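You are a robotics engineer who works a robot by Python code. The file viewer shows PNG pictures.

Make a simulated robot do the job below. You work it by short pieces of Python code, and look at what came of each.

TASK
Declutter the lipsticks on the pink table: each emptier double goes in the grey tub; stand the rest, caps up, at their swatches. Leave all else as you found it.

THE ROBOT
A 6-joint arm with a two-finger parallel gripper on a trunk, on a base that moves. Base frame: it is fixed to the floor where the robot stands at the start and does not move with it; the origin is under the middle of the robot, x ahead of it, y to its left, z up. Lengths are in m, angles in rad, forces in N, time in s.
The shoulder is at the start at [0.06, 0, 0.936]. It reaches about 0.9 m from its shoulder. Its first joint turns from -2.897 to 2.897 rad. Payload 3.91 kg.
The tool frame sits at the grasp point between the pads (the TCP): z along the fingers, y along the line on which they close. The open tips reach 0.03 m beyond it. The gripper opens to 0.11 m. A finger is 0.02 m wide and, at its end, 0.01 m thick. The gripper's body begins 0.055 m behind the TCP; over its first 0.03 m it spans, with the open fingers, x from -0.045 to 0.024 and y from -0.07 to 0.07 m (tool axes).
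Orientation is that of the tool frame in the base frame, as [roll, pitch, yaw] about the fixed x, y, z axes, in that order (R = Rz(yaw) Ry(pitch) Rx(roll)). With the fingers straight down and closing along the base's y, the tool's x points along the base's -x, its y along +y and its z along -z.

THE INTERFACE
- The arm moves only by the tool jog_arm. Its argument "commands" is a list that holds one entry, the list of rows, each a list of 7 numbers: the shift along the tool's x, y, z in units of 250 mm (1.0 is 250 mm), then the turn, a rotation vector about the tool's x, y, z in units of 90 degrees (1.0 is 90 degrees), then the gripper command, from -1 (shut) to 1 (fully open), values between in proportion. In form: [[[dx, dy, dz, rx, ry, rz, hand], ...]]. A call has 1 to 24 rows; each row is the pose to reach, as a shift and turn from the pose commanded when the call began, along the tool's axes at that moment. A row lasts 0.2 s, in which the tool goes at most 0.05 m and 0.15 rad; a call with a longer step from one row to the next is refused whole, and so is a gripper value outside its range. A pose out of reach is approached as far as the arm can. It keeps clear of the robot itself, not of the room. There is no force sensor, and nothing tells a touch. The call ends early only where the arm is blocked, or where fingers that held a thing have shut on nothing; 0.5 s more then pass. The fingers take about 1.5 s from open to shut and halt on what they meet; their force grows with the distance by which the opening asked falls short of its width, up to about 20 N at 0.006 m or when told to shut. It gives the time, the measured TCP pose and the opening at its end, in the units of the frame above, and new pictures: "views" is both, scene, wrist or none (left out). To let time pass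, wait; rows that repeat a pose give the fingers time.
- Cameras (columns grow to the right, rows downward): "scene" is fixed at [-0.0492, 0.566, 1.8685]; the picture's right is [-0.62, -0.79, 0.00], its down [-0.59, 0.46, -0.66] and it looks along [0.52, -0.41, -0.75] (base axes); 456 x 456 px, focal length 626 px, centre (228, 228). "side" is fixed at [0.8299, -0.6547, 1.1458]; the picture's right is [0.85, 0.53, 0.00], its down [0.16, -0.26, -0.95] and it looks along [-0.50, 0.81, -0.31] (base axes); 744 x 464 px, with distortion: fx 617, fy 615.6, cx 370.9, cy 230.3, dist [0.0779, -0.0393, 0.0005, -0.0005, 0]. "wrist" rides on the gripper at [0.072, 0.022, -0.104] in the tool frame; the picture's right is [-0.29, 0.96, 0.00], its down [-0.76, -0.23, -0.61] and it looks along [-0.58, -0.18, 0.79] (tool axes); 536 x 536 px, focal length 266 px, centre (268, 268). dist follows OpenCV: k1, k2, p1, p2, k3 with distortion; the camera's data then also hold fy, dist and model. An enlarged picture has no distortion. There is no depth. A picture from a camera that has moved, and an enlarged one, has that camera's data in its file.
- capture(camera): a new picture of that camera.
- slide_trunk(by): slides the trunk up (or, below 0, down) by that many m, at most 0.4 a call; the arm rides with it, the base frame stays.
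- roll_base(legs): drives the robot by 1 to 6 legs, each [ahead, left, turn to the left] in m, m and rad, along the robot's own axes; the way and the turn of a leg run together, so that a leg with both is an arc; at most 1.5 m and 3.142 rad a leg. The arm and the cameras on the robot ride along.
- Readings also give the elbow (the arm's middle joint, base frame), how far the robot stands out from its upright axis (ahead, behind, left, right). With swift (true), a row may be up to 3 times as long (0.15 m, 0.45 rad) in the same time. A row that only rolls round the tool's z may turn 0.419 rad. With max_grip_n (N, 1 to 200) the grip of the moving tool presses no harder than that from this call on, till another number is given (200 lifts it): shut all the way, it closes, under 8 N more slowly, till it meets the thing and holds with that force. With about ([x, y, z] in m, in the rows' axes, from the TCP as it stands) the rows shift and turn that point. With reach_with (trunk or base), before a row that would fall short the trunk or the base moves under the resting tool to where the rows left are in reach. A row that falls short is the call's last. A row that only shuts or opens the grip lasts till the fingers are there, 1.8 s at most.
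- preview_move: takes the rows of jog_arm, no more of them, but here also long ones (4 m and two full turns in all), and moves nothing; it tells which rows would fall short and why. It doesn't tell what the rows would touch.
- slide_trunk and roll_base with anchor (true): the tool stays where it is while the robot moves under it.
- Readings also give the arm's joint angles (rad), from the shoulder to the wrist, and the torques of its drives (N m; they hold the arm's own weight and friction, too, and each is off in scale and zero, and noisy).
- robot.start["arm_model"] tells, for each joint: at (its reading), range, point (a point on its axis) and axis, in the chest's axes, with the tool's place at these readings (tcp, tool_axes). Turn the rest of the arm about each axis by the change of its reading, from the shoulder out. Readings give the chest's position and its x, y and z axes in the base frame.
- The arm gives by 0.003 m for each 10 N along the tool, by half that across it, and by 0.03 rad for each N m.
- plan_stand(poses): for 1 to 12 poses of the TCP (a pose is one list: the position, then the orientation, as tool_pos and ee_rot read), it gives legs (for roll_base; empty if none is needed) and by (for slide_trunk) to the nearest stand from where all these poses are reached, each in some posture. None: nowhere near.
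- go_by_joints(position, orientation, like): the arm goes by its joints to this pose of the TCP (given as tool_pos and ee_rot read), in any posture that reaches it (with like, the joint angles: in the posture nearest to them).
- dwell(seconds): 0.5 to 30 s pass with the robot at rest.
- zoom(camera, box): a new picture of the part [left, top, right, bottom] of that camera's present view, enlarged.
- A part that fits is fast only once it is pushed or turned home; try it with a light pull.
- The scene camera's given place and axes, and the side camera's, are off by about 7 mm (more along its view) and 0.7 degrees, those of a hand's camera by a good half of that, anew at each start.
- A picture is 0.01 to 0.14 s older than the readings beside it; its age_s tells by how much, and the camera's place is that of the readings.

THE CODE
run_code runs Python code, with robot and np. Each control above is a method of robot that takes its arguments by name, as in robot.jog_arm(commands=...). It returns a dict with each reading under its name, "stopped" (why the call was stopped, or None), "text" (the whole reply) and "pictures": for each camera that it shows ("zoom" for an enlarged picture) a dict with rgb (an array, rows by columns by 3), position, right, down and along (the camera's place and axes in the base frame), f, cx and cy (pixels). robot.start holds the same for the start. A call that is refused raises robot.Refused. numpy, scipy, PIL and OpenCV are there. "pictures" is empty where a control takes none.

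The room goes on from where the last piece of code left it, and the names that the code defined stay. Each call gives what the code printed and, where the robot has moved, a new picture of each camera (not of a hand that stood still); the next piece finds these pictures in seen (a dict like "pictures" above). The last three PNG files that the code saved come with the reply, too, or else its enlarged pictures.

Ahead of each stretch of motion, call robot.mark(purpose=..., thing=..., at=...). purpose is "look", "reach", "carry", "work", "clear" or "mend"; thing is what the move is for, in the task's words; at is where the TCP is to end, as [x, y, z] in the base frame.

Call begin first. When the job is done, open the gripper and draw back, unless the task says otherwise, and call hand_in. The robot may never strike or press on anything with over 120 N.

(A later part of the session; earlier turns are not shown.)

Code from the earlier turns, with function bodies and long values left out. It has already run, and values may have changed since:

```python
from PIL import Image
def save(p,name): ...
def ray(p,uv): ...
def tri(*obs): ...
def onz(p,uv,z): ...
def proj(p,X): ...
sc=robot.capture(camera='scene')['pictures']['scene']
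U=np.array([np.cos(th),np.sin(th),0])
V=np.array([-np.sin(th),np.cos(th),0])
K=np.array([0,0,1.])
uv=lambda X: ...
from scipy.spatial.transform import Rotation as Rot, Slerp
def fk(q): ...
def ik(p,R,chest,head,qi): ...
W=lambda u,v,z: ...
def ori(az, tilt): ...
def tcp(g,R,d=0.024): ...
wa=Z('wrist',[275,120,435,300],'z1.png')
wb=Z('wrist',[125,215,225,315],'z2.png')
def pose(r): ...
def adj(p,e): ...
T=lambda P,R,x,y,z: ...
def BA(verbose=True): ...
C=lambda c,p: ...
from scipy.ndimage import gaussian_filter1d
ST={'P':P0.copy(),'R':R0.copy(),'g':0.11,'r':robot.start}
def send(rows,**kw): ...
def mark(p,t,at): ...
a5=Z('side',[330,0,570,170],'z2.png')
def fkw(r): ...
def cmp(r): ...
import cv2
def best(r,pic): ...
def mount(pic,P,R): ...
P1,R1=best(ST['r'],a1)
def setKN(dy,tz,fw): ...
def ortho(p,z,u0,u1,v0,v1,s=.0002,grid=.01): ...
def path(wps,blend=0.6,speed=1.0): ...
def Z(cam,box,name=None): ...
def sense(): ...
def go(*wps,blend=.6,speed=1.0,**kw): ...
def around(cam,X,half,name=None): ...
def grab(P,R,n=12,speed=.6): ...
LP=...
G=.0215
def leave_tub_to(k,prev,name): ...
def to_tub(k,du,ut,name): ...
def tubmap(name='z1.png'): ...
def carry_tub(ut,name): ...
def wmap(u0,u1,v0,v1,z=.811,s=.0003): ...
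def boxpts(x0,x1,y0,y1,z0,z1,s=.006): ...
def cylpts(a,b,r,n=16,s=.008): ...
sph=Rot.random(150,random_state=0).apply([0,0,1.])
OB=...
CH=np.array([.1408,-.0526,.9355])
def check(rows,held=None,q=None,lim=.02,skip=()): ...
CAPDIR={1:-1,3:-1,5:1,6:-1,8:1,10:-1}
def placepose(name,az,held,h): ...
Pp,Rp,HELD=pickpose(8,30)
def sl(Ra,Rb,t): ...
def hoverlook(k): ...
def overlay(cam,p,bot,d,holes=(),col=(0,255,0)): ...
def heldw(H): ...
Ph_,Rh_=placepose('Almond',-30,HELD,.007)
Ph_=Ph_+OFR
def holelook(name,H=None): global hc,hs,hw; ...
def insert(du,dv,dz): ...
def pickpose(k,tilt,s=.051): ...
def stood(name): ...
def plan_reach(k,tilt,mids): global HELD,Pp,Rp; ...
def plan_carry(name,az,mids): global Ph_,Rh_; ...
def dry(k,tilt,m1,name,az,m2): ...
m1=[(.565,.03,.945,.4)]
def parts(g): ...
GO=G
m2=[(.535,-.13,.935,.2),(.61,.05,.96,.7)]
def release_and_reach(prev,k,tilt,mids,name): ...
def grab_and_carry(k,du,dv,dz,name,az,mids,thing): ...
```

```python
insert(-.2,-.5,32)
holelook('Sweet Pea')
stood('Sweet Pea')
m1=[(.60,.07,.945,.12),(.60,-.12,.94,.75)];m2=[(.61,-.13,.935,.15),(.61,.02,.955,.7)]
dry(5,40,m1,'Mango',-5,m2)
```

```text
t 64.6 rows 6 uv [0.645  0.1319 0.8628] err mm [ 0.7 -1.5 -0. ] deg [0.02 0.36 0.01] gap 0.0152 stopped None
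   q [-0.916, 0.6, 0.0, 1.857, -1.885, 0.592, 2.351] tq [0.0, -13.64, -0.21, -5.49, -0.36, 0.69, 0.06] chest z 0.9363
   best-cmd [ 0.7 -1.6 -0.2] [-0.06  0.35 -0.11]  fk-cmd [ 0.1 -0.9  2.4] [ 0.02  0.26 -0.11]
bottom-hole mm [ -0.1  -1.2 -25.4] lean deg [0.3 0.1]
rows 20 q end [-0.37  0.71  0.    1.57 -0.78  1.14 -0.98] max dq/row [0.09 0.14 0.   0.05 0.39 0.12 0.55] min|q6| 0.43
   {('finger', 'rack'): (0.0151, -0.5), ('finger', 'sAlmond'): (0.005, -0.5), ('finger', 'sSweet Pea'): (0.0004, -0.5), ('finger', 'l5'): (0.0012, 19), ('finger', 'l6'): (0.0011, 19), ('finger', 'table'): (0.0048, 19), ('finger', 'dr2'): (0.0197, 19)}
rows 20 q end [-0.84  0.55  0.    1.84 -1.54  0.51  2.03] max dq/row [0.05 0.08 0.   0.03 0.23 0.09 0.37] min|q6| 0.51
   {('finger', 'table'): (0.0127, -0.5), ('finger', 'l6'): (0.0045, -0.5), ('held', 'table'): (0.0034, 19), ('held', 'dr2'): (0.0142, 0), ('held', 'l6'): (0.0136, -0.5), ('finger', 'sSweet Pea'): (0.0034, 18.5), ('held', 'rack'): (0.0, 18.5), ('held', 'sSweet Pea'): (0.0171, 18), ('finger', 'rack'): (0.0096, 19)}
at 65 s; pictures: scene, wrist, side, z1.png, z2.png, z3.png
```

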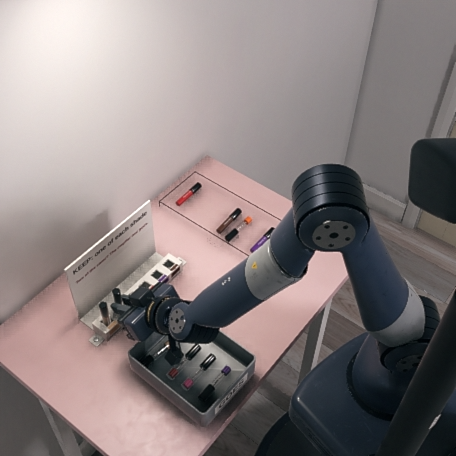

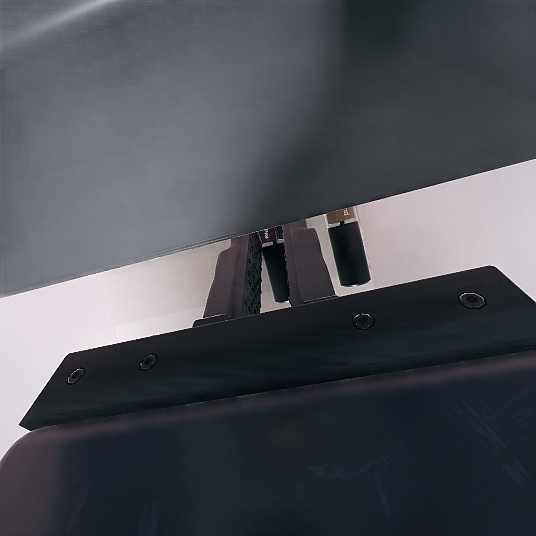

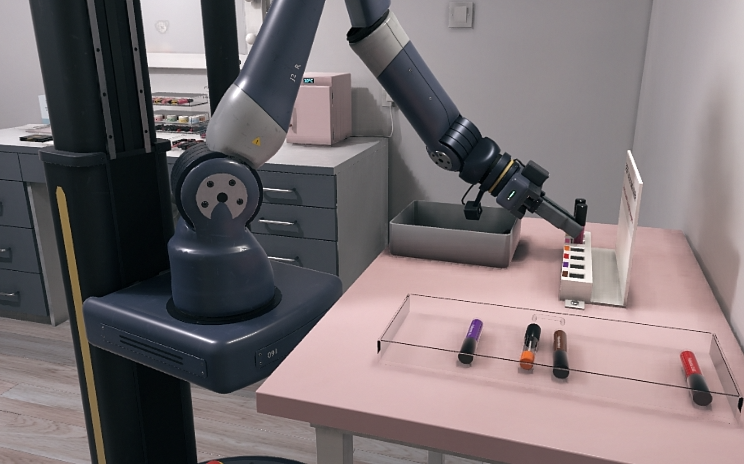

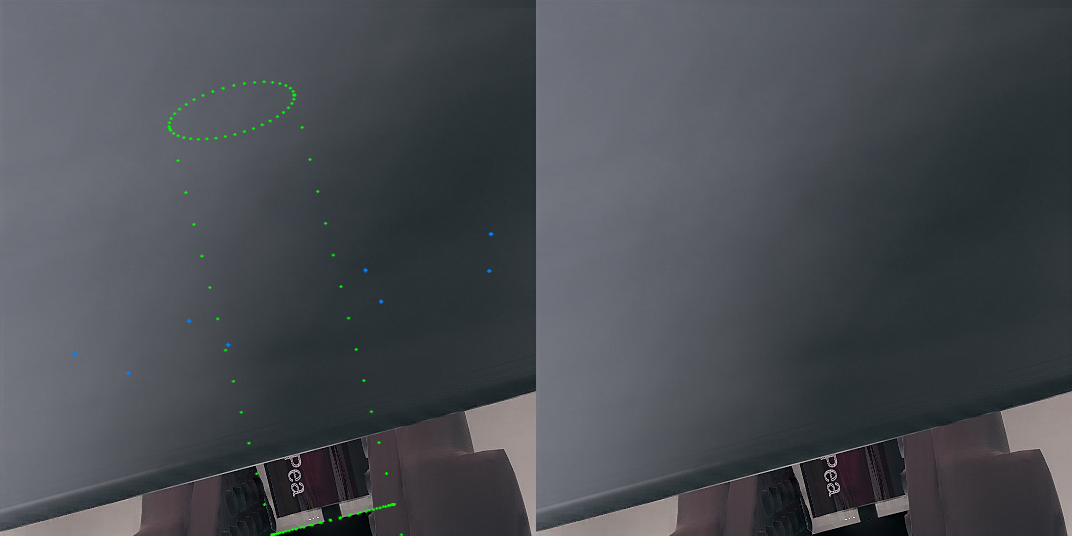

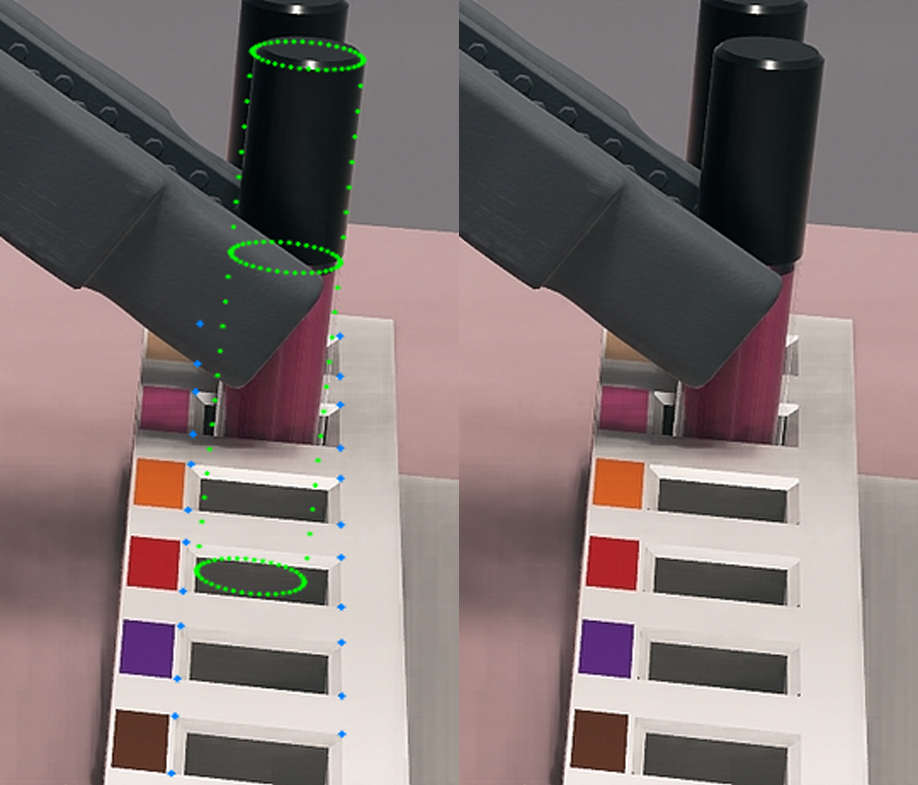

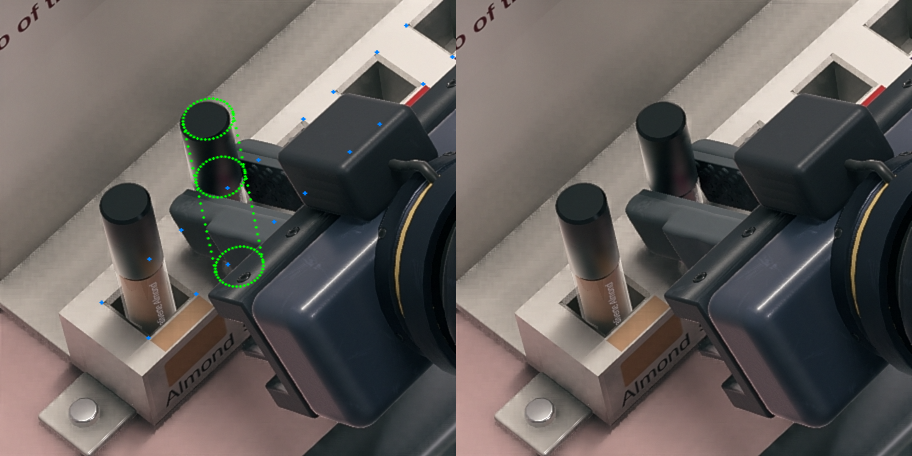

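```python
m1=[(.60,.10,.945,0,30),(.605,-.07,.94,55,-15)];m2=[(.61,-.08,.945,55,-15),(.63,.06,.95,3,28)]
dry(5,42,m1,'Mango',-5,m2)
```

```text
rows 22 q end [-0.38  0.72  0.    1.57 -0.81  1.16 -0.95] max dq/row [0.07 0.11 0.   0.07 0.46 0.13 0.48] min|q6| 0.52
   {('finger', 'rack'): (0.0151, -0.5), ('finger', 'sAlmond'): (0.0049, -0.5), ('finger', 'sSweet Pea'): (0.0003, -0.5), ('finger', 'l5'): (0.0012, 21), ('finger', 'l6'): (0.0011, 21), ('finger', 'table'): (0.0048, 21), ('finger', 'dr2'): (0.018, 21)}
rows 21 q end [-0.84  0.54  0.    1.82 -1.43  0.49  1.92] max dq/row [0.06 0.07 0.   0.05 0.38 0.11 0.44] min|q6| 0.49
   {('finger', 'table'): (0.0127, -0.5), ('finger', 'l6'): (0.0045, -0.5), ('held', 'table'): (0.0034, 20), ('held', 'dr2'): (0.0142, 0), ('held', 'l6'): (0.0136, -0.5), ('finger', 'sSweet Pea'): (0.0031, 20), ('held', 'rack'): (0.0, 19.5), ('held', 'sSweet Pea'): (0.0171, 19), ('finger', 'rack'): (0.01, 20)}
at 65 s; pictures: none, as the robot has not moved
```

```python
def path(wps,blend=0.6,speed=1.0,dqmax=.28):
    Ps=[ST['P']]+[w[0] for w in wps];Rs=[ST['R']]+[w[1] for w in wps];Gs=np.array([w[2] for w in wps])
    Q=Rot.from_matrix(np.array(Rs))
    d=[max(np.linalg.norm(Ps[i+1]-Ps[i])/.047,(Q[i].inv()*Q[i+1]).magnitude()/.142,1e-3) for i in range(len(wps))]
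    s=np.r_[0,np.cumsum(d)];N=2000;t=np.linspace(0,s[-1],N)
    q=Slerp(s,Q)(np.clip(t,0,s[-1])).as_quat()
    for i in range(1,N):
        if q[i]@q[i-1]<0:q[i]*=-1
    X=np.c_[np.stack([np.interp(t,s,np.array(Ps)[:,j]) for j in range(3)],1),q,Gs[np.clip(np.searchsorted(s,t)-1,0,len(wps)-1)]]
    if len(wps)>1 and blend>0:
        Xe=np.r_[2*X[0]-X[:0:-1],X,2*X[-1]-X[-2::-1]]
        X[:,:7]=gaussian_filter1d(Xe,min(blend/s[-1]*N,N/5),axis=0)[N-1:2*N-1,:7]
    Qd=Rot.from_quat(X[:,3:7])
    js=np.linspace(0,N-1,50).astype(int);qq=np.array(ST.get('q',ST['r']['joint angles']));J=[]
    for i in js: qq,_=ik(X[i,:3],Qd[int(i)].as_matrix(),CH,.0015,qq);J.append(qq)
    dj=np.diff(np.interp(np.arange(N),js,np.r_[0,np.cumsum(np.abs(np.diff(J,axis=0)).max(1))]))/dqmax
    m=np.r_[0,np.cumsum(np.max([np.linalg.norm(np.diff(X[:,:3],axis=0),axis=1)/.047,(Qd[:-1].inv()*Qd[1:]).magnitude()/.142,dj+1e-9],0))]
    n=1
    while True:
        w=np.array([min(1,(i+.8)/2.3,(n-i-.4)/2.6) for i in range(n)])*speed
        if w.sum()>=m[-1]:break
        n+=1
    c=np.cumsum(w)/w.sum()*m[-1];ii=np.clip(np.round(np.interp(c,m,np.arange(N))).astype(int),0,N-1);ii[-1]=N-1
    return [(X[i,:3],Qd[int(i)].as_matrix(),X[i,7]) for i in ii]
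def dry(k,tilt,m1,name,az,m2):
    sv=dict(ST)
    try:
        ST['g']=G;rows=plan_reach(k,tilt,m1);q=check(rows+[(Pp,Rp,GO)])
        ST.update(P=Pp,R=Rp,g=0,q=q);rows=plan_carry(name,az,m2);check(rows+[(Ph_-.033*K,Rh_,G)],HELD,q,skip=('l%d'%k,))
    finally: ST.update(sv);ST.pop('q',None)
m1=[(.60,.10,.945,.15),(.60,-.11,.94,.75)];m2=[(.61,-.12,.935,.17),(.62,.06,.955,.7)]
dry(5,42,m1,'Mango',-5,m2)
```

```text
rows 22 q end [-0.38  0.72  0.    1.57 -0.81  1.16 -0.95] max dq/row [0.06 0.11 0.   0.04 0.2  0.09 0.29] min|q6| 0.5
   {('finger', 'rack'): (0.0151, -0.5), ('finger', 'sAlmond'): (0.0049, -0.5), ('finger', 'sSweet Pea'): (0.0003, -0.5), ('finger', 'l5'): (0.0012, 21), ('finger', 'l6'): (0.0011, 21), ('finger', 'table'): (0.0048, 21), ('finger', 'dr2'): (0.018, 21)}
rows 20 q end [-0.84  0.54  0.    1.82 -1.43  0.49  1.92] max dq/row [0.05 0.08 0.   0.04 0.19 0.09 0.29] min|q6| 0.49
   {('finger', 'table'): (0.0129, -0.5), ('finger', 'l6'): (0.0045, -0.5), ('held', 'table'): (0.0034, 19), ('held', 'dr2'): (0.0142, 0), ('held', 'l6'): (0.0136, -0.5), ('finger', 'sSweet Pea'): (0.0031, 19), ('held', 'rack'): (0.0, 18.5), ('held', 'sSweet Pea'): (0.0171, 18), ('finger', 'rack'): (0.01, 19)}
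at 65 s; pictures: none, as the robot has not moved
```

```python
release_and_reach('full Sweet Pea lipstick',5,42,m1,'Mango lipstick')
```

```text
t 65.2 rows 1 uv [0.6445 0.1322 0.8629] err mm [ 0.3 -1.2  0.1] deg [ 0.23 -0.04 -0.16] gap 0.021 stopped None
   q [-0.916, 0.6, 0.0, 1.861, -1.901, 0.597, 2.372] tq [-0.06, -13.69, -0.18, -5.05, -0.47, 0.69, 0.08] chest z 0.9363
t 69.8 rows 21 uv [ 0.6245 -0.1722  0.8617] err mm [-0.1 -1.6  0.9] deg [-0.17 -0.11 -0.35] gap 0.021 stopped None
   q [-0.382, 0.665, 0.0, 1.553, -0.785, 1.21, -0.995] tq [0.16, -15.82, -0.26, -5.41, -0.68, 0.35, 0.13] chest z 0.9363
   best-cmd [ 0.4 -2.5  1. ] [-0.21 -0.   -0.4 ]  fk-cmd [-0.3 -1.8  2.3] [-0.2  -0.06 -0.45]
corner [ 0.6247 -0.1859  0.8329] wanted [ 0.625  -0.1855  0.8048]
at 70 s; pictures: scene, wrist, side, z3.png, z2.png, z1.png
```

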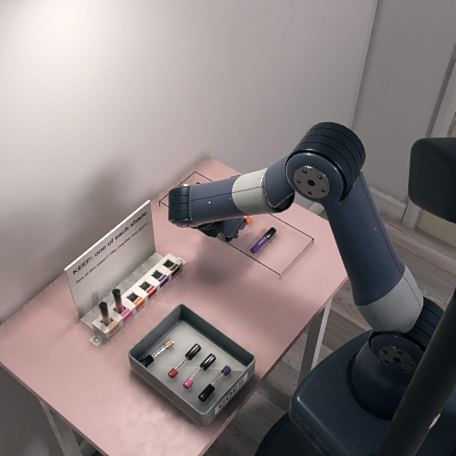

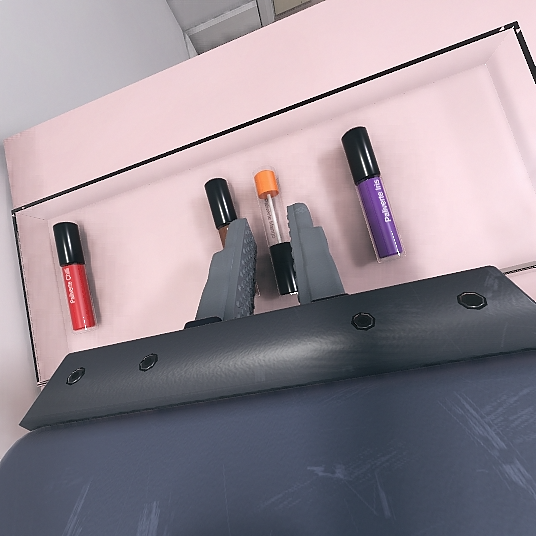

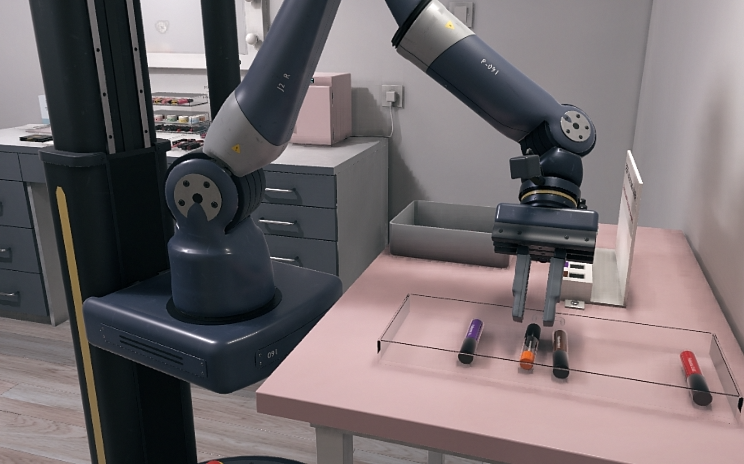

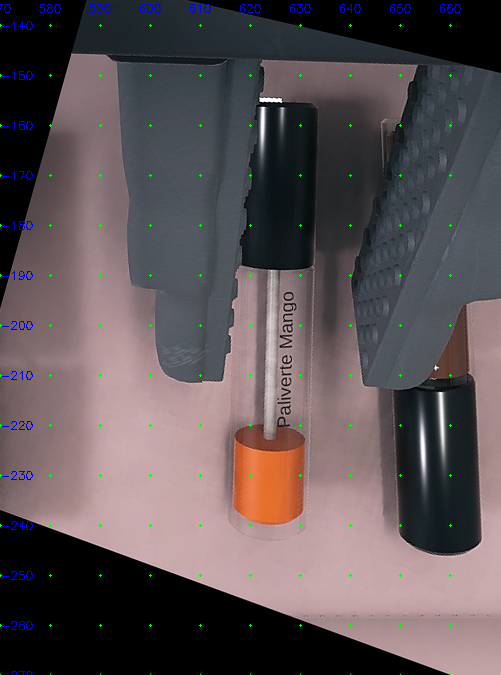

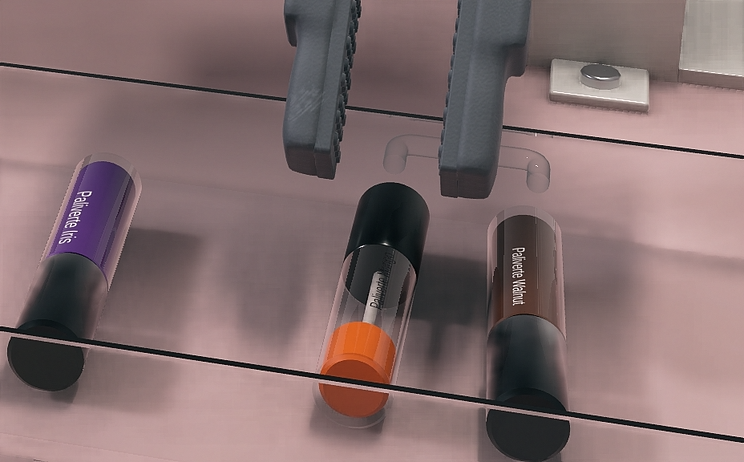

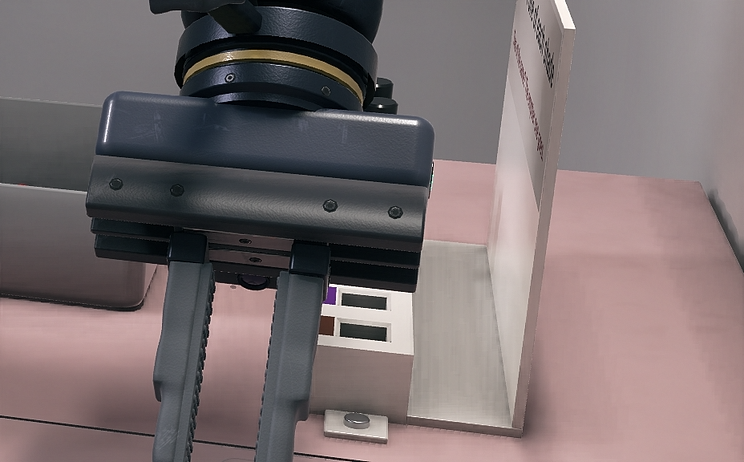

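```python
OFR=W(-.0005,.0011,0)
grab_and_carry(5,-.6,-3.2,-27.4,'Mango',-5,m2,'Mango lipstick')
```

```text
t 71.5 rows 4 uv [ 0.6245 -0.1755  0.8338] err mm [ 0.4 -1.7  0.4] deg [-0.28  0.12  0.19] gap 0.0147 stopped None
   q [-0.377, 0.716, 0.0, 1.576, -0.812, 1.152, -0.948] tq [-0.12, -14.45, -0.19, -5.06, -0.46, 0.45, 0.04] chest z 0.9363
   best-cmd [ 0.3 -2.1  0. ] [-0.28  0.11  0.14]  fk-cmd [-0.6 -1.2  1.2] [-0.22  0.08  0.09]
t 75.7 rows 19 uv [0.6464 0.1    0.9003] err mm [0.3 0.1 0.3] deg [-0.28  0.18  0.14] gap 0.0147 stopped None
   q [-0.836, 0.463, 0.0, 1.794, -1.255, 0.517, 1.705] tq [-0.24, -13.22, -0.2, -6.24, -0.41, 0.18, 0.05] chest z 0.9363
   best-cmd [ 0.4 -0.6 -0. ] [-0.29  0.2   0.19]  fk-cmd [-0.3 -0.6  2.2] [-0.28  0.05  0.21]
bottom-hole mm [-0.4  0.3  6.9] lean deg [0.2 0.3]
at 76 s; pictures: scene, wrist, side, z1.png, z2.png, z3.png
```

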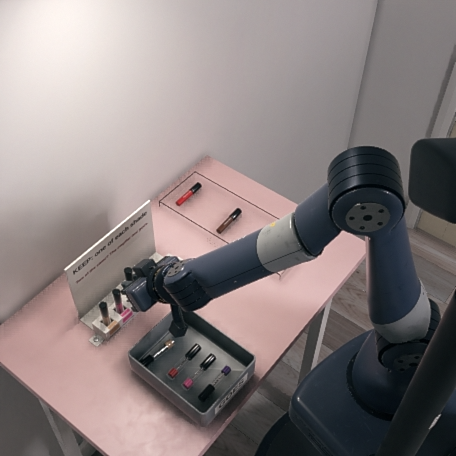

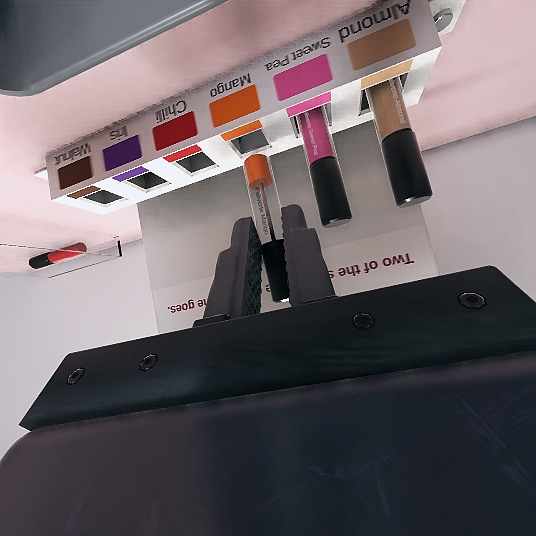

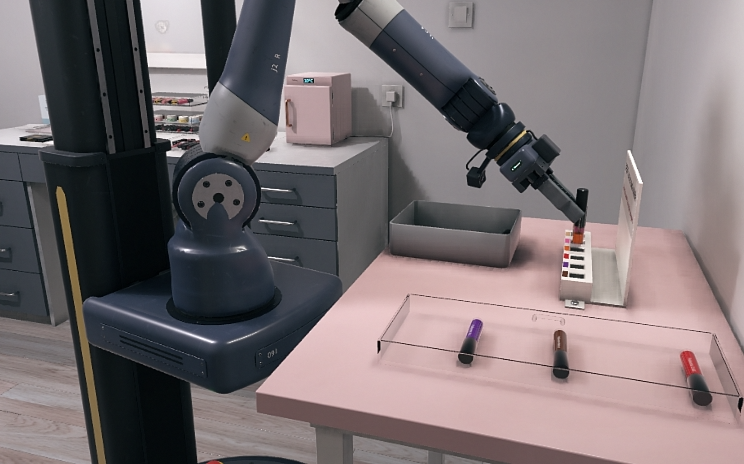

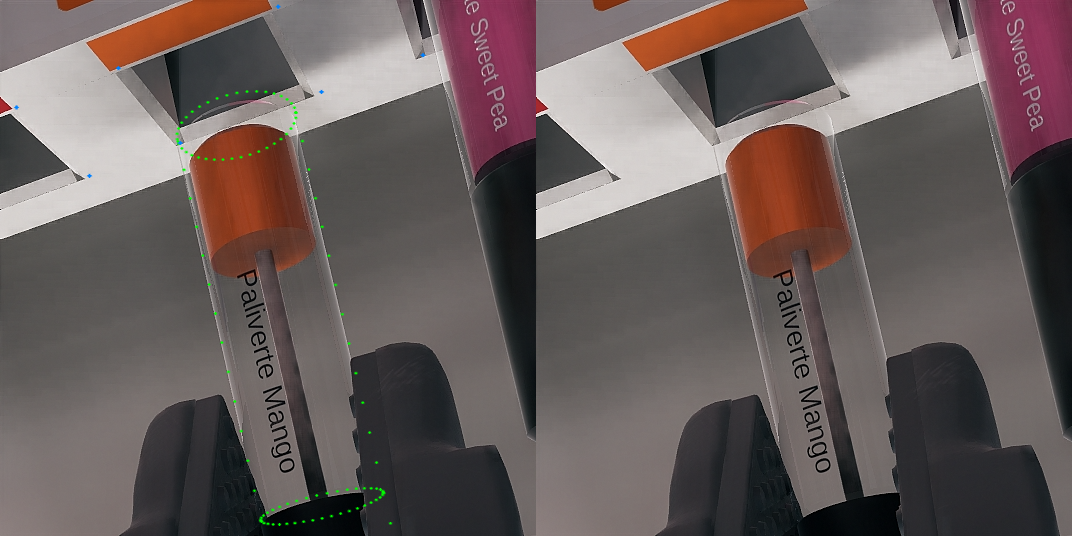

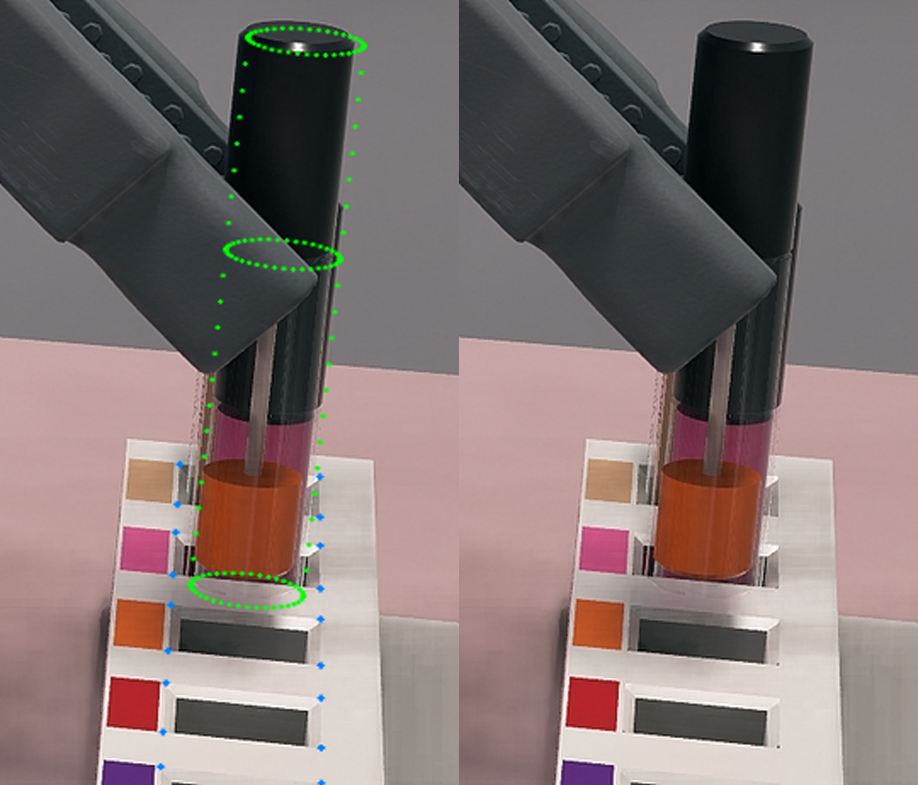

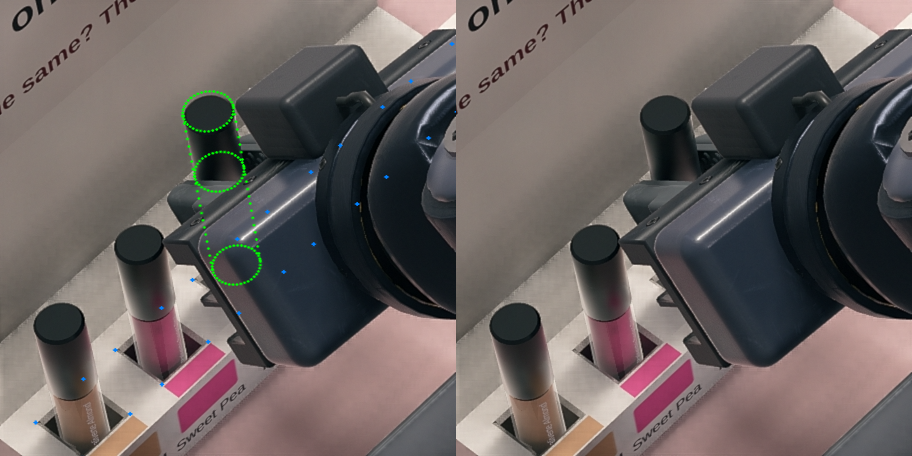

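```python
insert(.3,-.6,33.3)
holelook('Mango')
stood('Mango')
for q in [(208,157),(0,325)]: print('table back',uv(onz(C('scene',sc),q,.7995)))
for q in [(343,192),(316,215)]: print('skirting foot',uv(onz(C('scene',sc),q,0)))
pw=Z('scene',[290,150,370,230],'z1.png')
LP[10]=(.782,-.2065,90.8)
m1=[(.62,.03,.94,.2),(.69,-.14,.935,.7)];m2=[(.70,-.15,.935,.25),(.635,0,.96,.75)]
dry(10,32,m1,'Chilli',-12,m2)
```

```text
t 77.2 rows 6 uv [0.6472 0.0976 0.8668] err mm [ 0.8 -1.6  0.1] deg [-0.32  0.18  0.09] gap 0.0147 stopped None
   q [-0.831, 0.538, 0.0, 1.82, -1.433, 0.49, 1.904] tq [0.06, -13.82, -0.13, -5.38, -0.48, 0.2, 0.15] chest z 0.9363
   best-cmd [ 0.5 -2.3  0. ] [-0.31  0.17  0.16]  fk-cmd [ 0.2 -1.5  1.1] [-0.31  0.14  0.26]
bottom-hole mm [  0.1  -2.1 -26.3] lean deg [0.2 0.3]
table back [ 0.8384 -0.3465  0.7995]
table back [0.8444 0.2976 0.7995]
skirting foot [ 0.8278 -1.215   0.    ]
skirting foot [ 0.8445 -1.0323  0.    ]
rows 18 q end [0.13 1.16 0.   0.62 0.51 1.59 1.14] max dq/row [0.1  0.14 0.   0.21 0.27 0.13 0.21] min|q6| 0.49
   {('finger', 'rack'): (0.0166, -0.5), ('finger', 'sSweet Pea'): (0.004, -0.5), ('finger', 'sMango'): (0.0, -0.5), ('body', 'wall'): (0.0098, 17), ('finger', 'dr4'): (0.0021, 17), ('wrist', 'wall'): (0.0165, 17), ('finger', 'l10'): (0.001, 16.5), ('finger', 'table'): (0.0048, 17)}
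rows 19 q end [-0.84  0.58  0.    1.91 -1.8   0.69  2.37] max dq/row [0.09 0.16 0.   0.22 0.26 0.13 0.19] min|q6| 0.6
   {('finger', 'table'): (0.0127, -0.5), ('finger', 'dr4'): (0.0063, -0.5), ('body', 'wall'): (0.0098, -0.5), ('wrist', 'wall'): (0.0168, -0.5), ('held', 'table'): (0.0034, 18), ('held', 'dr1'): (0.0144, -0.5), ('held', 'dr4'): (0.0155, -0.5), ('finger', 'sMango'): (0.0017, 17.5), ('held', 'rack'): (0.0, 17.5), ('held', 'sMango'): (0.0171, 18), ('finger', 'rack'): (0.0079, 18), ('body', 'tubA'): (0.016, 18), ('body', 'tubC'): (0.0163, 18), ('cam', 'tubF'): (0.0143, 18)}
at 77 s; pictures: scene, wrist, side, z2.png, z3.png, z1.png
```

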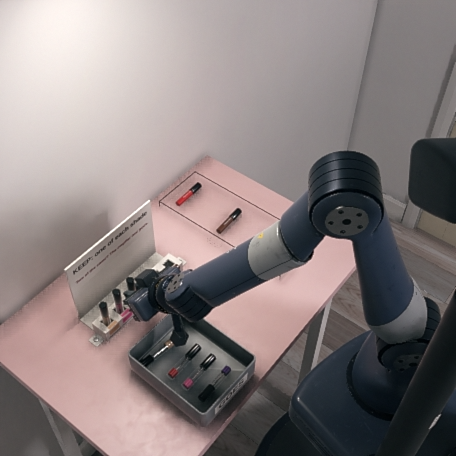

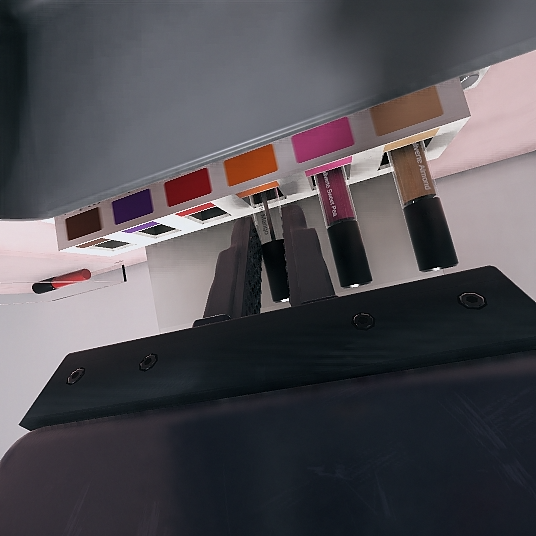

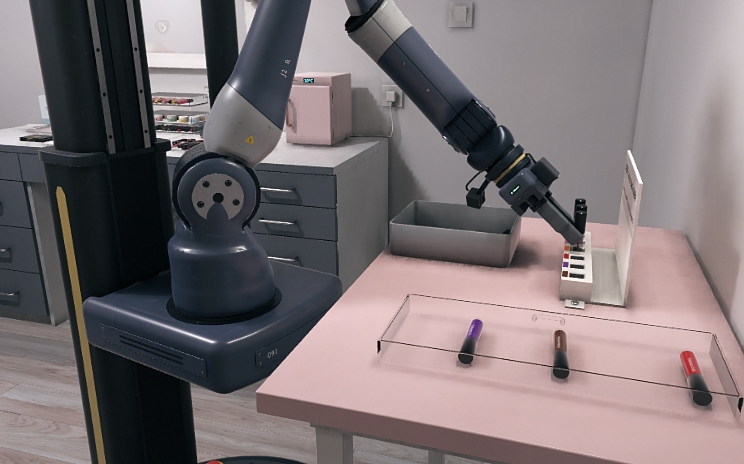

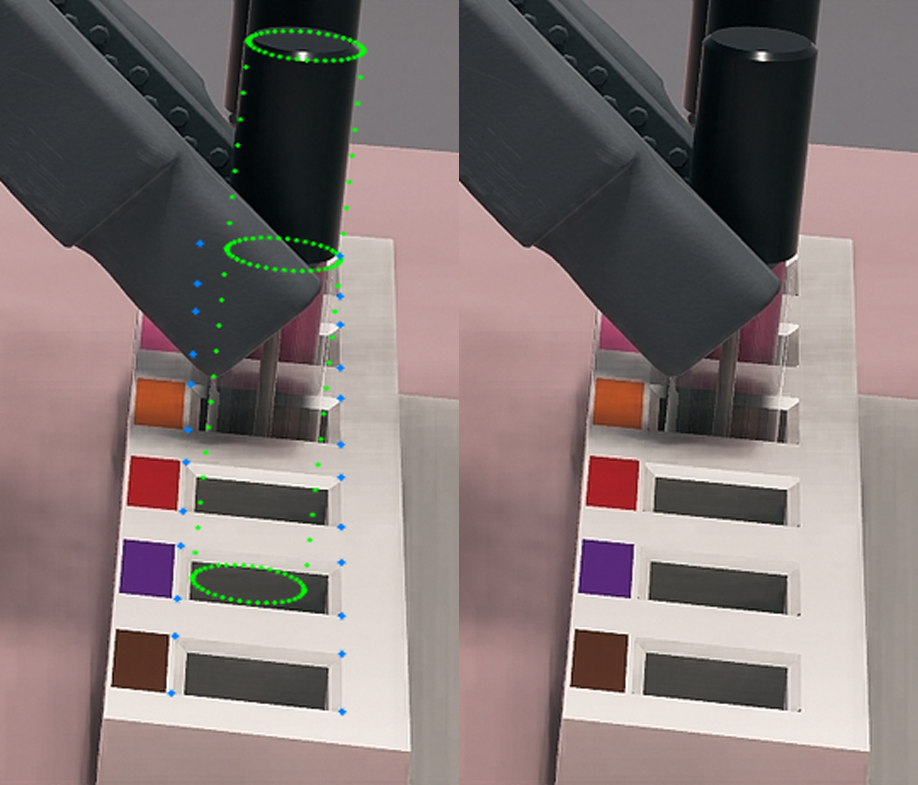

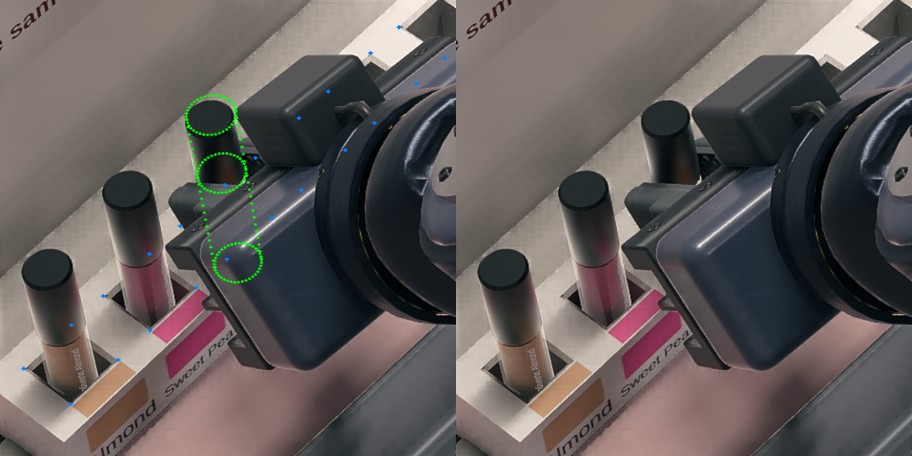

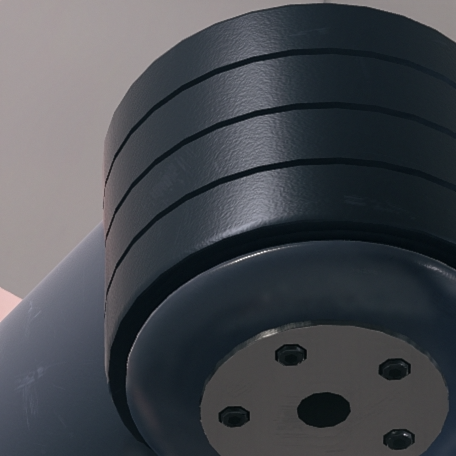

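```python
k1=Z('scene',[0,170,170,340],'z1.png');k2=Z('side',[560,150,744,330],'z2.png')
Image.fromarray(cv2.resize(sc['rgb'][150:230,300:380],None,fx=8,fy=8,interpolation=cv2.INTER_CUBIC)).save('z3.png')
for p,q in [(wb,(345,418)),(wb,(536,333)),(wa,(0,400)),(wa,(98,362))]: print('foot',uv(onz(C('wrist',p),q,0)))
X,e=tri((C('wrist',wb),(325,494)),(C('scene',sc),(343,174)));print('skirting top corner',uv(X),e)
# body half width
q=C('side',a5)
for px in[(214,395),(516,410),(216,320),(535,310)]:
    o,d=ray(q,px);xo=.024 if px[0]<530 else -.018;t=(xo-(o-P1)@R1[:,0])/(d@R1[:,0]);print(R1.T@(o+t*d-P1))
```

```text
foot [ 0.8371 -1.2106  0.    ]
foot [ 0.8451 -0.9606  0.    ]
foot [ 0.8258 -0.6894  0.    ]
foot [ 0.8429 -0.5059  0.    ]
skirting top corner [ 0.8402 -1.2051  0.1095] [0.004, 0.004]
[ 0.024   0.0549 -0.061 ]
[ 0.024  -0.0557 -0.0609]
[ 0.024   0.0543 -0.0886]
[-0.018  -0.0559 -0.0908]
at 77 s; pictures: z1.png, z2.png, z3.png
```

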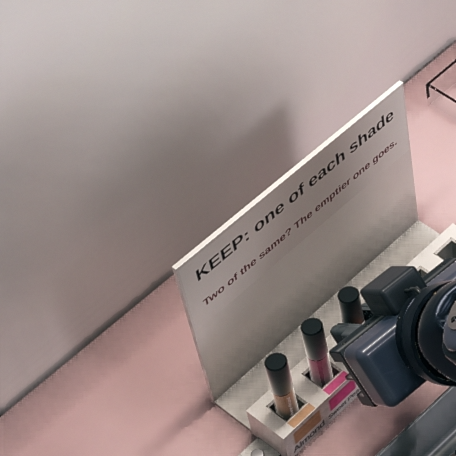

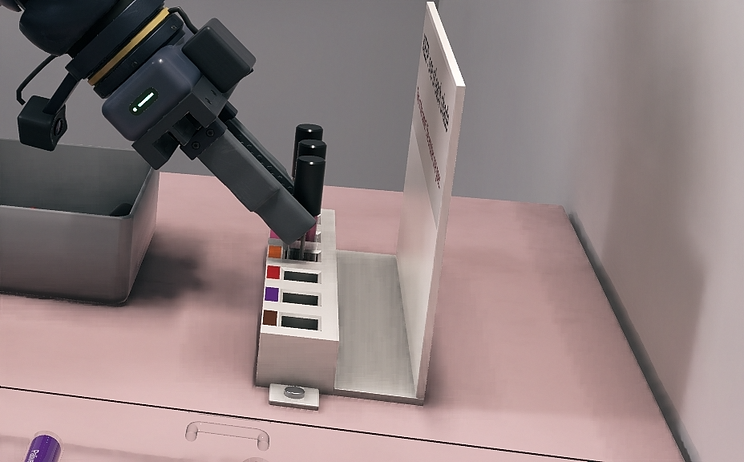

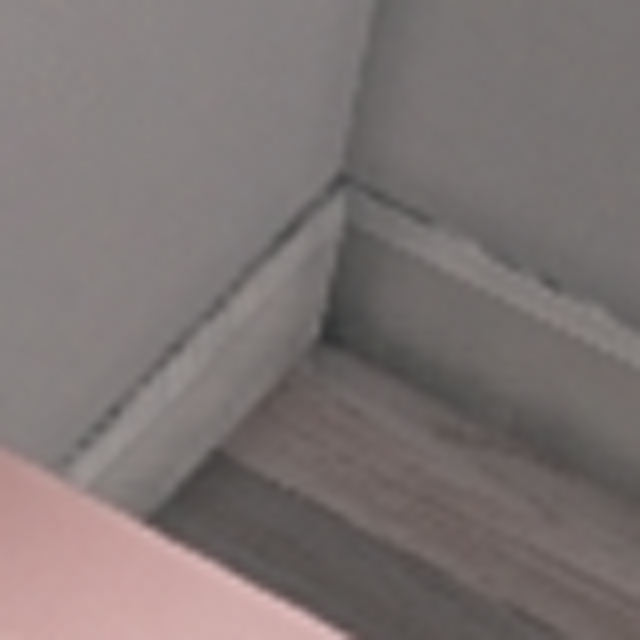

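```python
X,e=tri((C('scene',k1),(285,100)),(C('side',k2),(700,160)));print('shadow',uv(X),e)
for q in[(563,208),(680,455)]:print('table back',uv(onz(C('side',k2),q,.7995)))
for q in[(573,208),(695,452)]:print('dark line edge',uv(onz(C('side',k2),q,.7995)))
for q in[(322,340),(150,520)]:print('foot',uv(onz(C('scene',sc),(300+q[0]/8,150+q[1]/8),0)))
for q in[(343,177),(65,465)]:print('top',uv(onz(C('scene',sc),(300+q[0]/8,150+q[1]/8),.10)))
```

```text
shadow [0.8333 0.0036 0.9201] [0.012, 0.012]
table back [0.843  0.3411 0.7995]
table back [ 0.8429 -0.0553  0.7995]
dark line edge [0.8496 0.3431 0.7995]
dark line edge [ 0.8502 -0.0497  0.7995]
foot [ 0.8352 -1.2051  0.    ]
foot [ 0.8357 -1.0393 -0.    ]
top [ 0.8482 -1.2185  0.1   ]
top [ 0.8471 -0.9583  0.1   ]
at 77 s; pictures: none, as the robot has not moved
```

```python
OB['wall']=(.848,1,-2,2,0,2)
LEAN={10:3}
def pickpose(k,tilt,s=.051):
    u,v,az=LP[k];az=az if CAPDIR[k]>0 else az-180
    d=U*np.cos(np.radians(az))+V*np.sin(np.radians(az));bot=W(u,v,.811)-.042*d;R=ori(az,-tilt)
    P=bot+s*d-.0062*K-R@np.array([-.01,0,.03]);H=(R.T@(bot-P),R.T@d)
    R=Rot.from_rotvec(d*np.radians(LEAN.get(k,0))).as_matrix()@R
    return bot-R@H[0],R,H
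P_,R_,_=pickpose(10,32);print(uv(P_),uv(T(P_,R_,0,0,-.205)));assert uv(T(P_,R_,0,0,-.205))[0]<.776
dry(10,32,m1,'Chilli',-9,m2)
release_and_reach('Mango lipstick',10,32,m1,'full Chilli lipstick')
```

```text
[ 0.7809 -0.2229  0.8355] [ 0.7734 -0.3317  1.0091]
rows 18 q end [0.14 1.13 0.   0.68 0.53 1.52 1.09] max dq/row [0.1  0.14 0.   0.2  0.27 0.12 0.21] min|q6| 0.49
   {('finger', 'rack'): (0.0165, -0.5), ('finger', 'sSweet Pea'): (0.004, -0.5), ('finger', 'sMango'): (0.0, -0.5), ('body', 'wall'): (0.0062, 17), ('finger', 'dr4'): (0.0028, 17), ('finger', 'l10'): (0.0009, 17), ('finger', 'table'): (0.0037, 17), ('wrist', 'wall'): (0.0192, 17)}
rows 19 q end [-0.82  0.57  0.    1.93 -1.89  0.65  2.41] max dq/row [0.09 0.15 0.   0.21 0.28 0.12 0.21] min|q6| 0.54
   {('finger', 'table'): (0.0118, -0.5), ('finger', 'dr4'): (0.0061, -0.5), ('body', 'wall'): (0.0063, -0.5), ('wrist', 'wall'): (0.0195, -0.5), ('held', 'table'): (0.0034, 18), ('held', 'dr1'): (0.0144, -0.5), ('held', 'dr4'): (0.0155, -0.5), ('finger', 'sMango'): (0.0025, 18), ('held', 'rack'): (0.0, 17.5), ('held', 'sMango'): (0.0171, 17), ('finger', 'rack'): (0.0079, 18), ('body', 'tubA'): (0.0164, 18), ('body', 'tubC'): (0.0165, 18), ('cam', 'tubF'): (0.0143, 18)}
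t 78.0 rows 1 uv [0.6471 0.0975 0.8668] err mm [ 0.7 -1.8  0.1] deg [-0.15 -0.12 -0.21] gap 0.0208 stopped None
   q [-0.831, 0.538, 0.0, 1.82, -1.44, 0.494, 1.92] tq [0.25, -13.88, -0.25, -5.91, -0.35, 0.24, 0.04] chest z 0.9363
t 82.6 rows 17 uv [ 0.7813 -0.2227  0.8634] err mm [ 1.1 -2.   0.9] deg [ 0.02  0.1  -0.01] gap 0.0208 stopped None
   q [0.134, 1.091, 0.0, 0.67, 0.532, 1.569, 1.117] tq [-0.13, -22.8, -0.18, -7.61, 0.59, 0.22, 0.09] chest z 0.9357
   best-cmd [ 1.  -1.9  0.2] [0.07 0.11 0.04]  fk-cmd [-1.  -0.4  1.4] [ 0.03  0.13 -0.01]
corner [ 0.7827 -0.2151  0.832 ] wanted [ 0.7825 -0.2155  0.8048]
at 83 s; pictures: scene, wrist, side, z3.png, z2.png, z1.png
```

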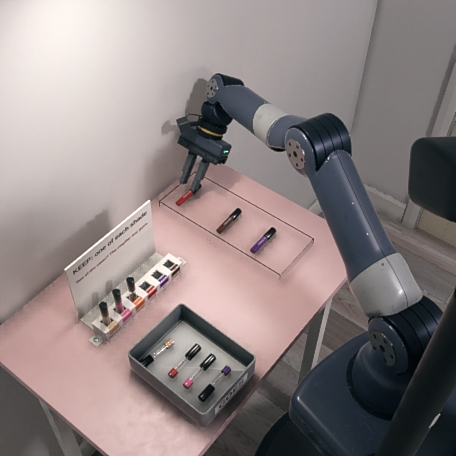

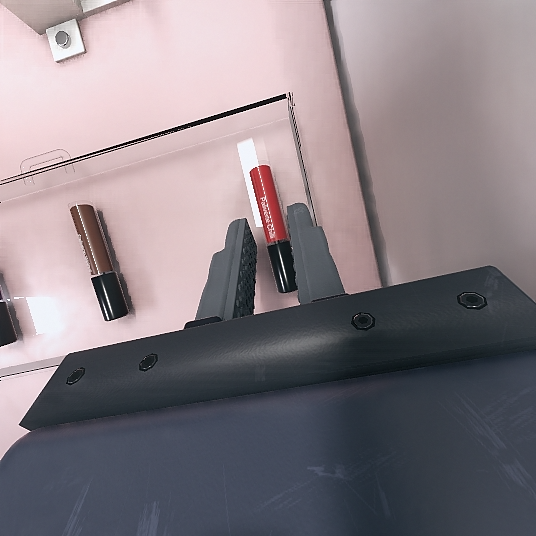

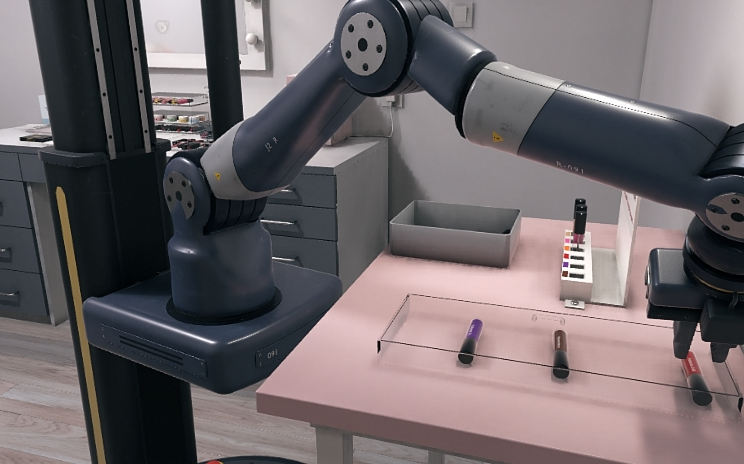

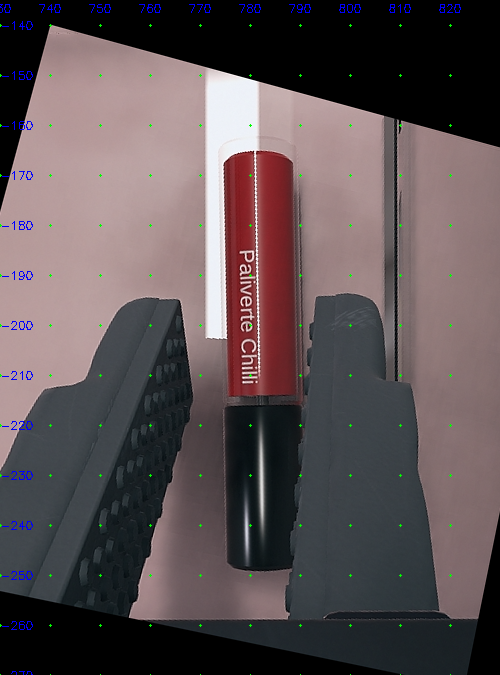

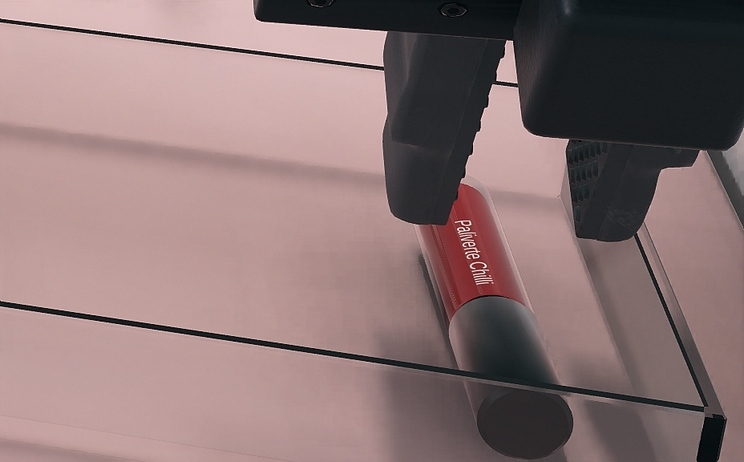

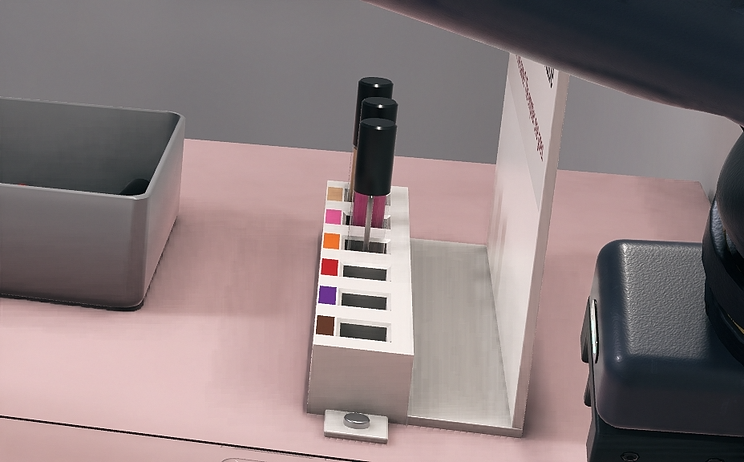

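```python
grab_and_carry(10,-.4,0,-26.7,'Chilli',-9,m2,'full Chilli lipstick')
```

```text
t 84.3 rows 4 uv [ 0.7799 -0.2222  0.8372] err mm [ 0.1 -1.5  1.4] deg [0.17 0.4  0.11] gap 0.0151 stopped None
   q [0.134, 1.117, 0.0, 0.7, 0.532, 1.524, 1.087] tq [-0.09, -23.28, -0.29, -7.15, 0.55, 0.23, 0.11] chest z 0.9357
   best-cmd [ 0.1 -1.9  1.1] [0.19 0.33 0.08]  fk-cmd [-1.9  0.1  2.1] [0.07 0.24 0.17]
t 88.4 rows 18 uv [0.6431 0.0644 0.896 ] err mm [-1.4 -1.3  1.2] deg [0.13 0.11 0.28] gap 0.0151 stopped None
   q [-0.822, 0.478, 0.0, 1.922, -1.758, 0.616, 2.246] tq [0.45, -12.76, -0.25, -5.55, -0.42, 0.53, 0.06] chest z 0.9355
   best-cmd [-1.4 -1.2  0.1] [0.12 0.1  0.25]  fk-cmd [-1.5 -0.4  1.4] [ 0.11 -0.07  0.32]
bottom-hole mm [-2.   0.1  7.1] lean deg [ 0.1 -0.1]
at 88 s; pictures: scene, wrist, side, z1.png, z2.png, z3.png
```

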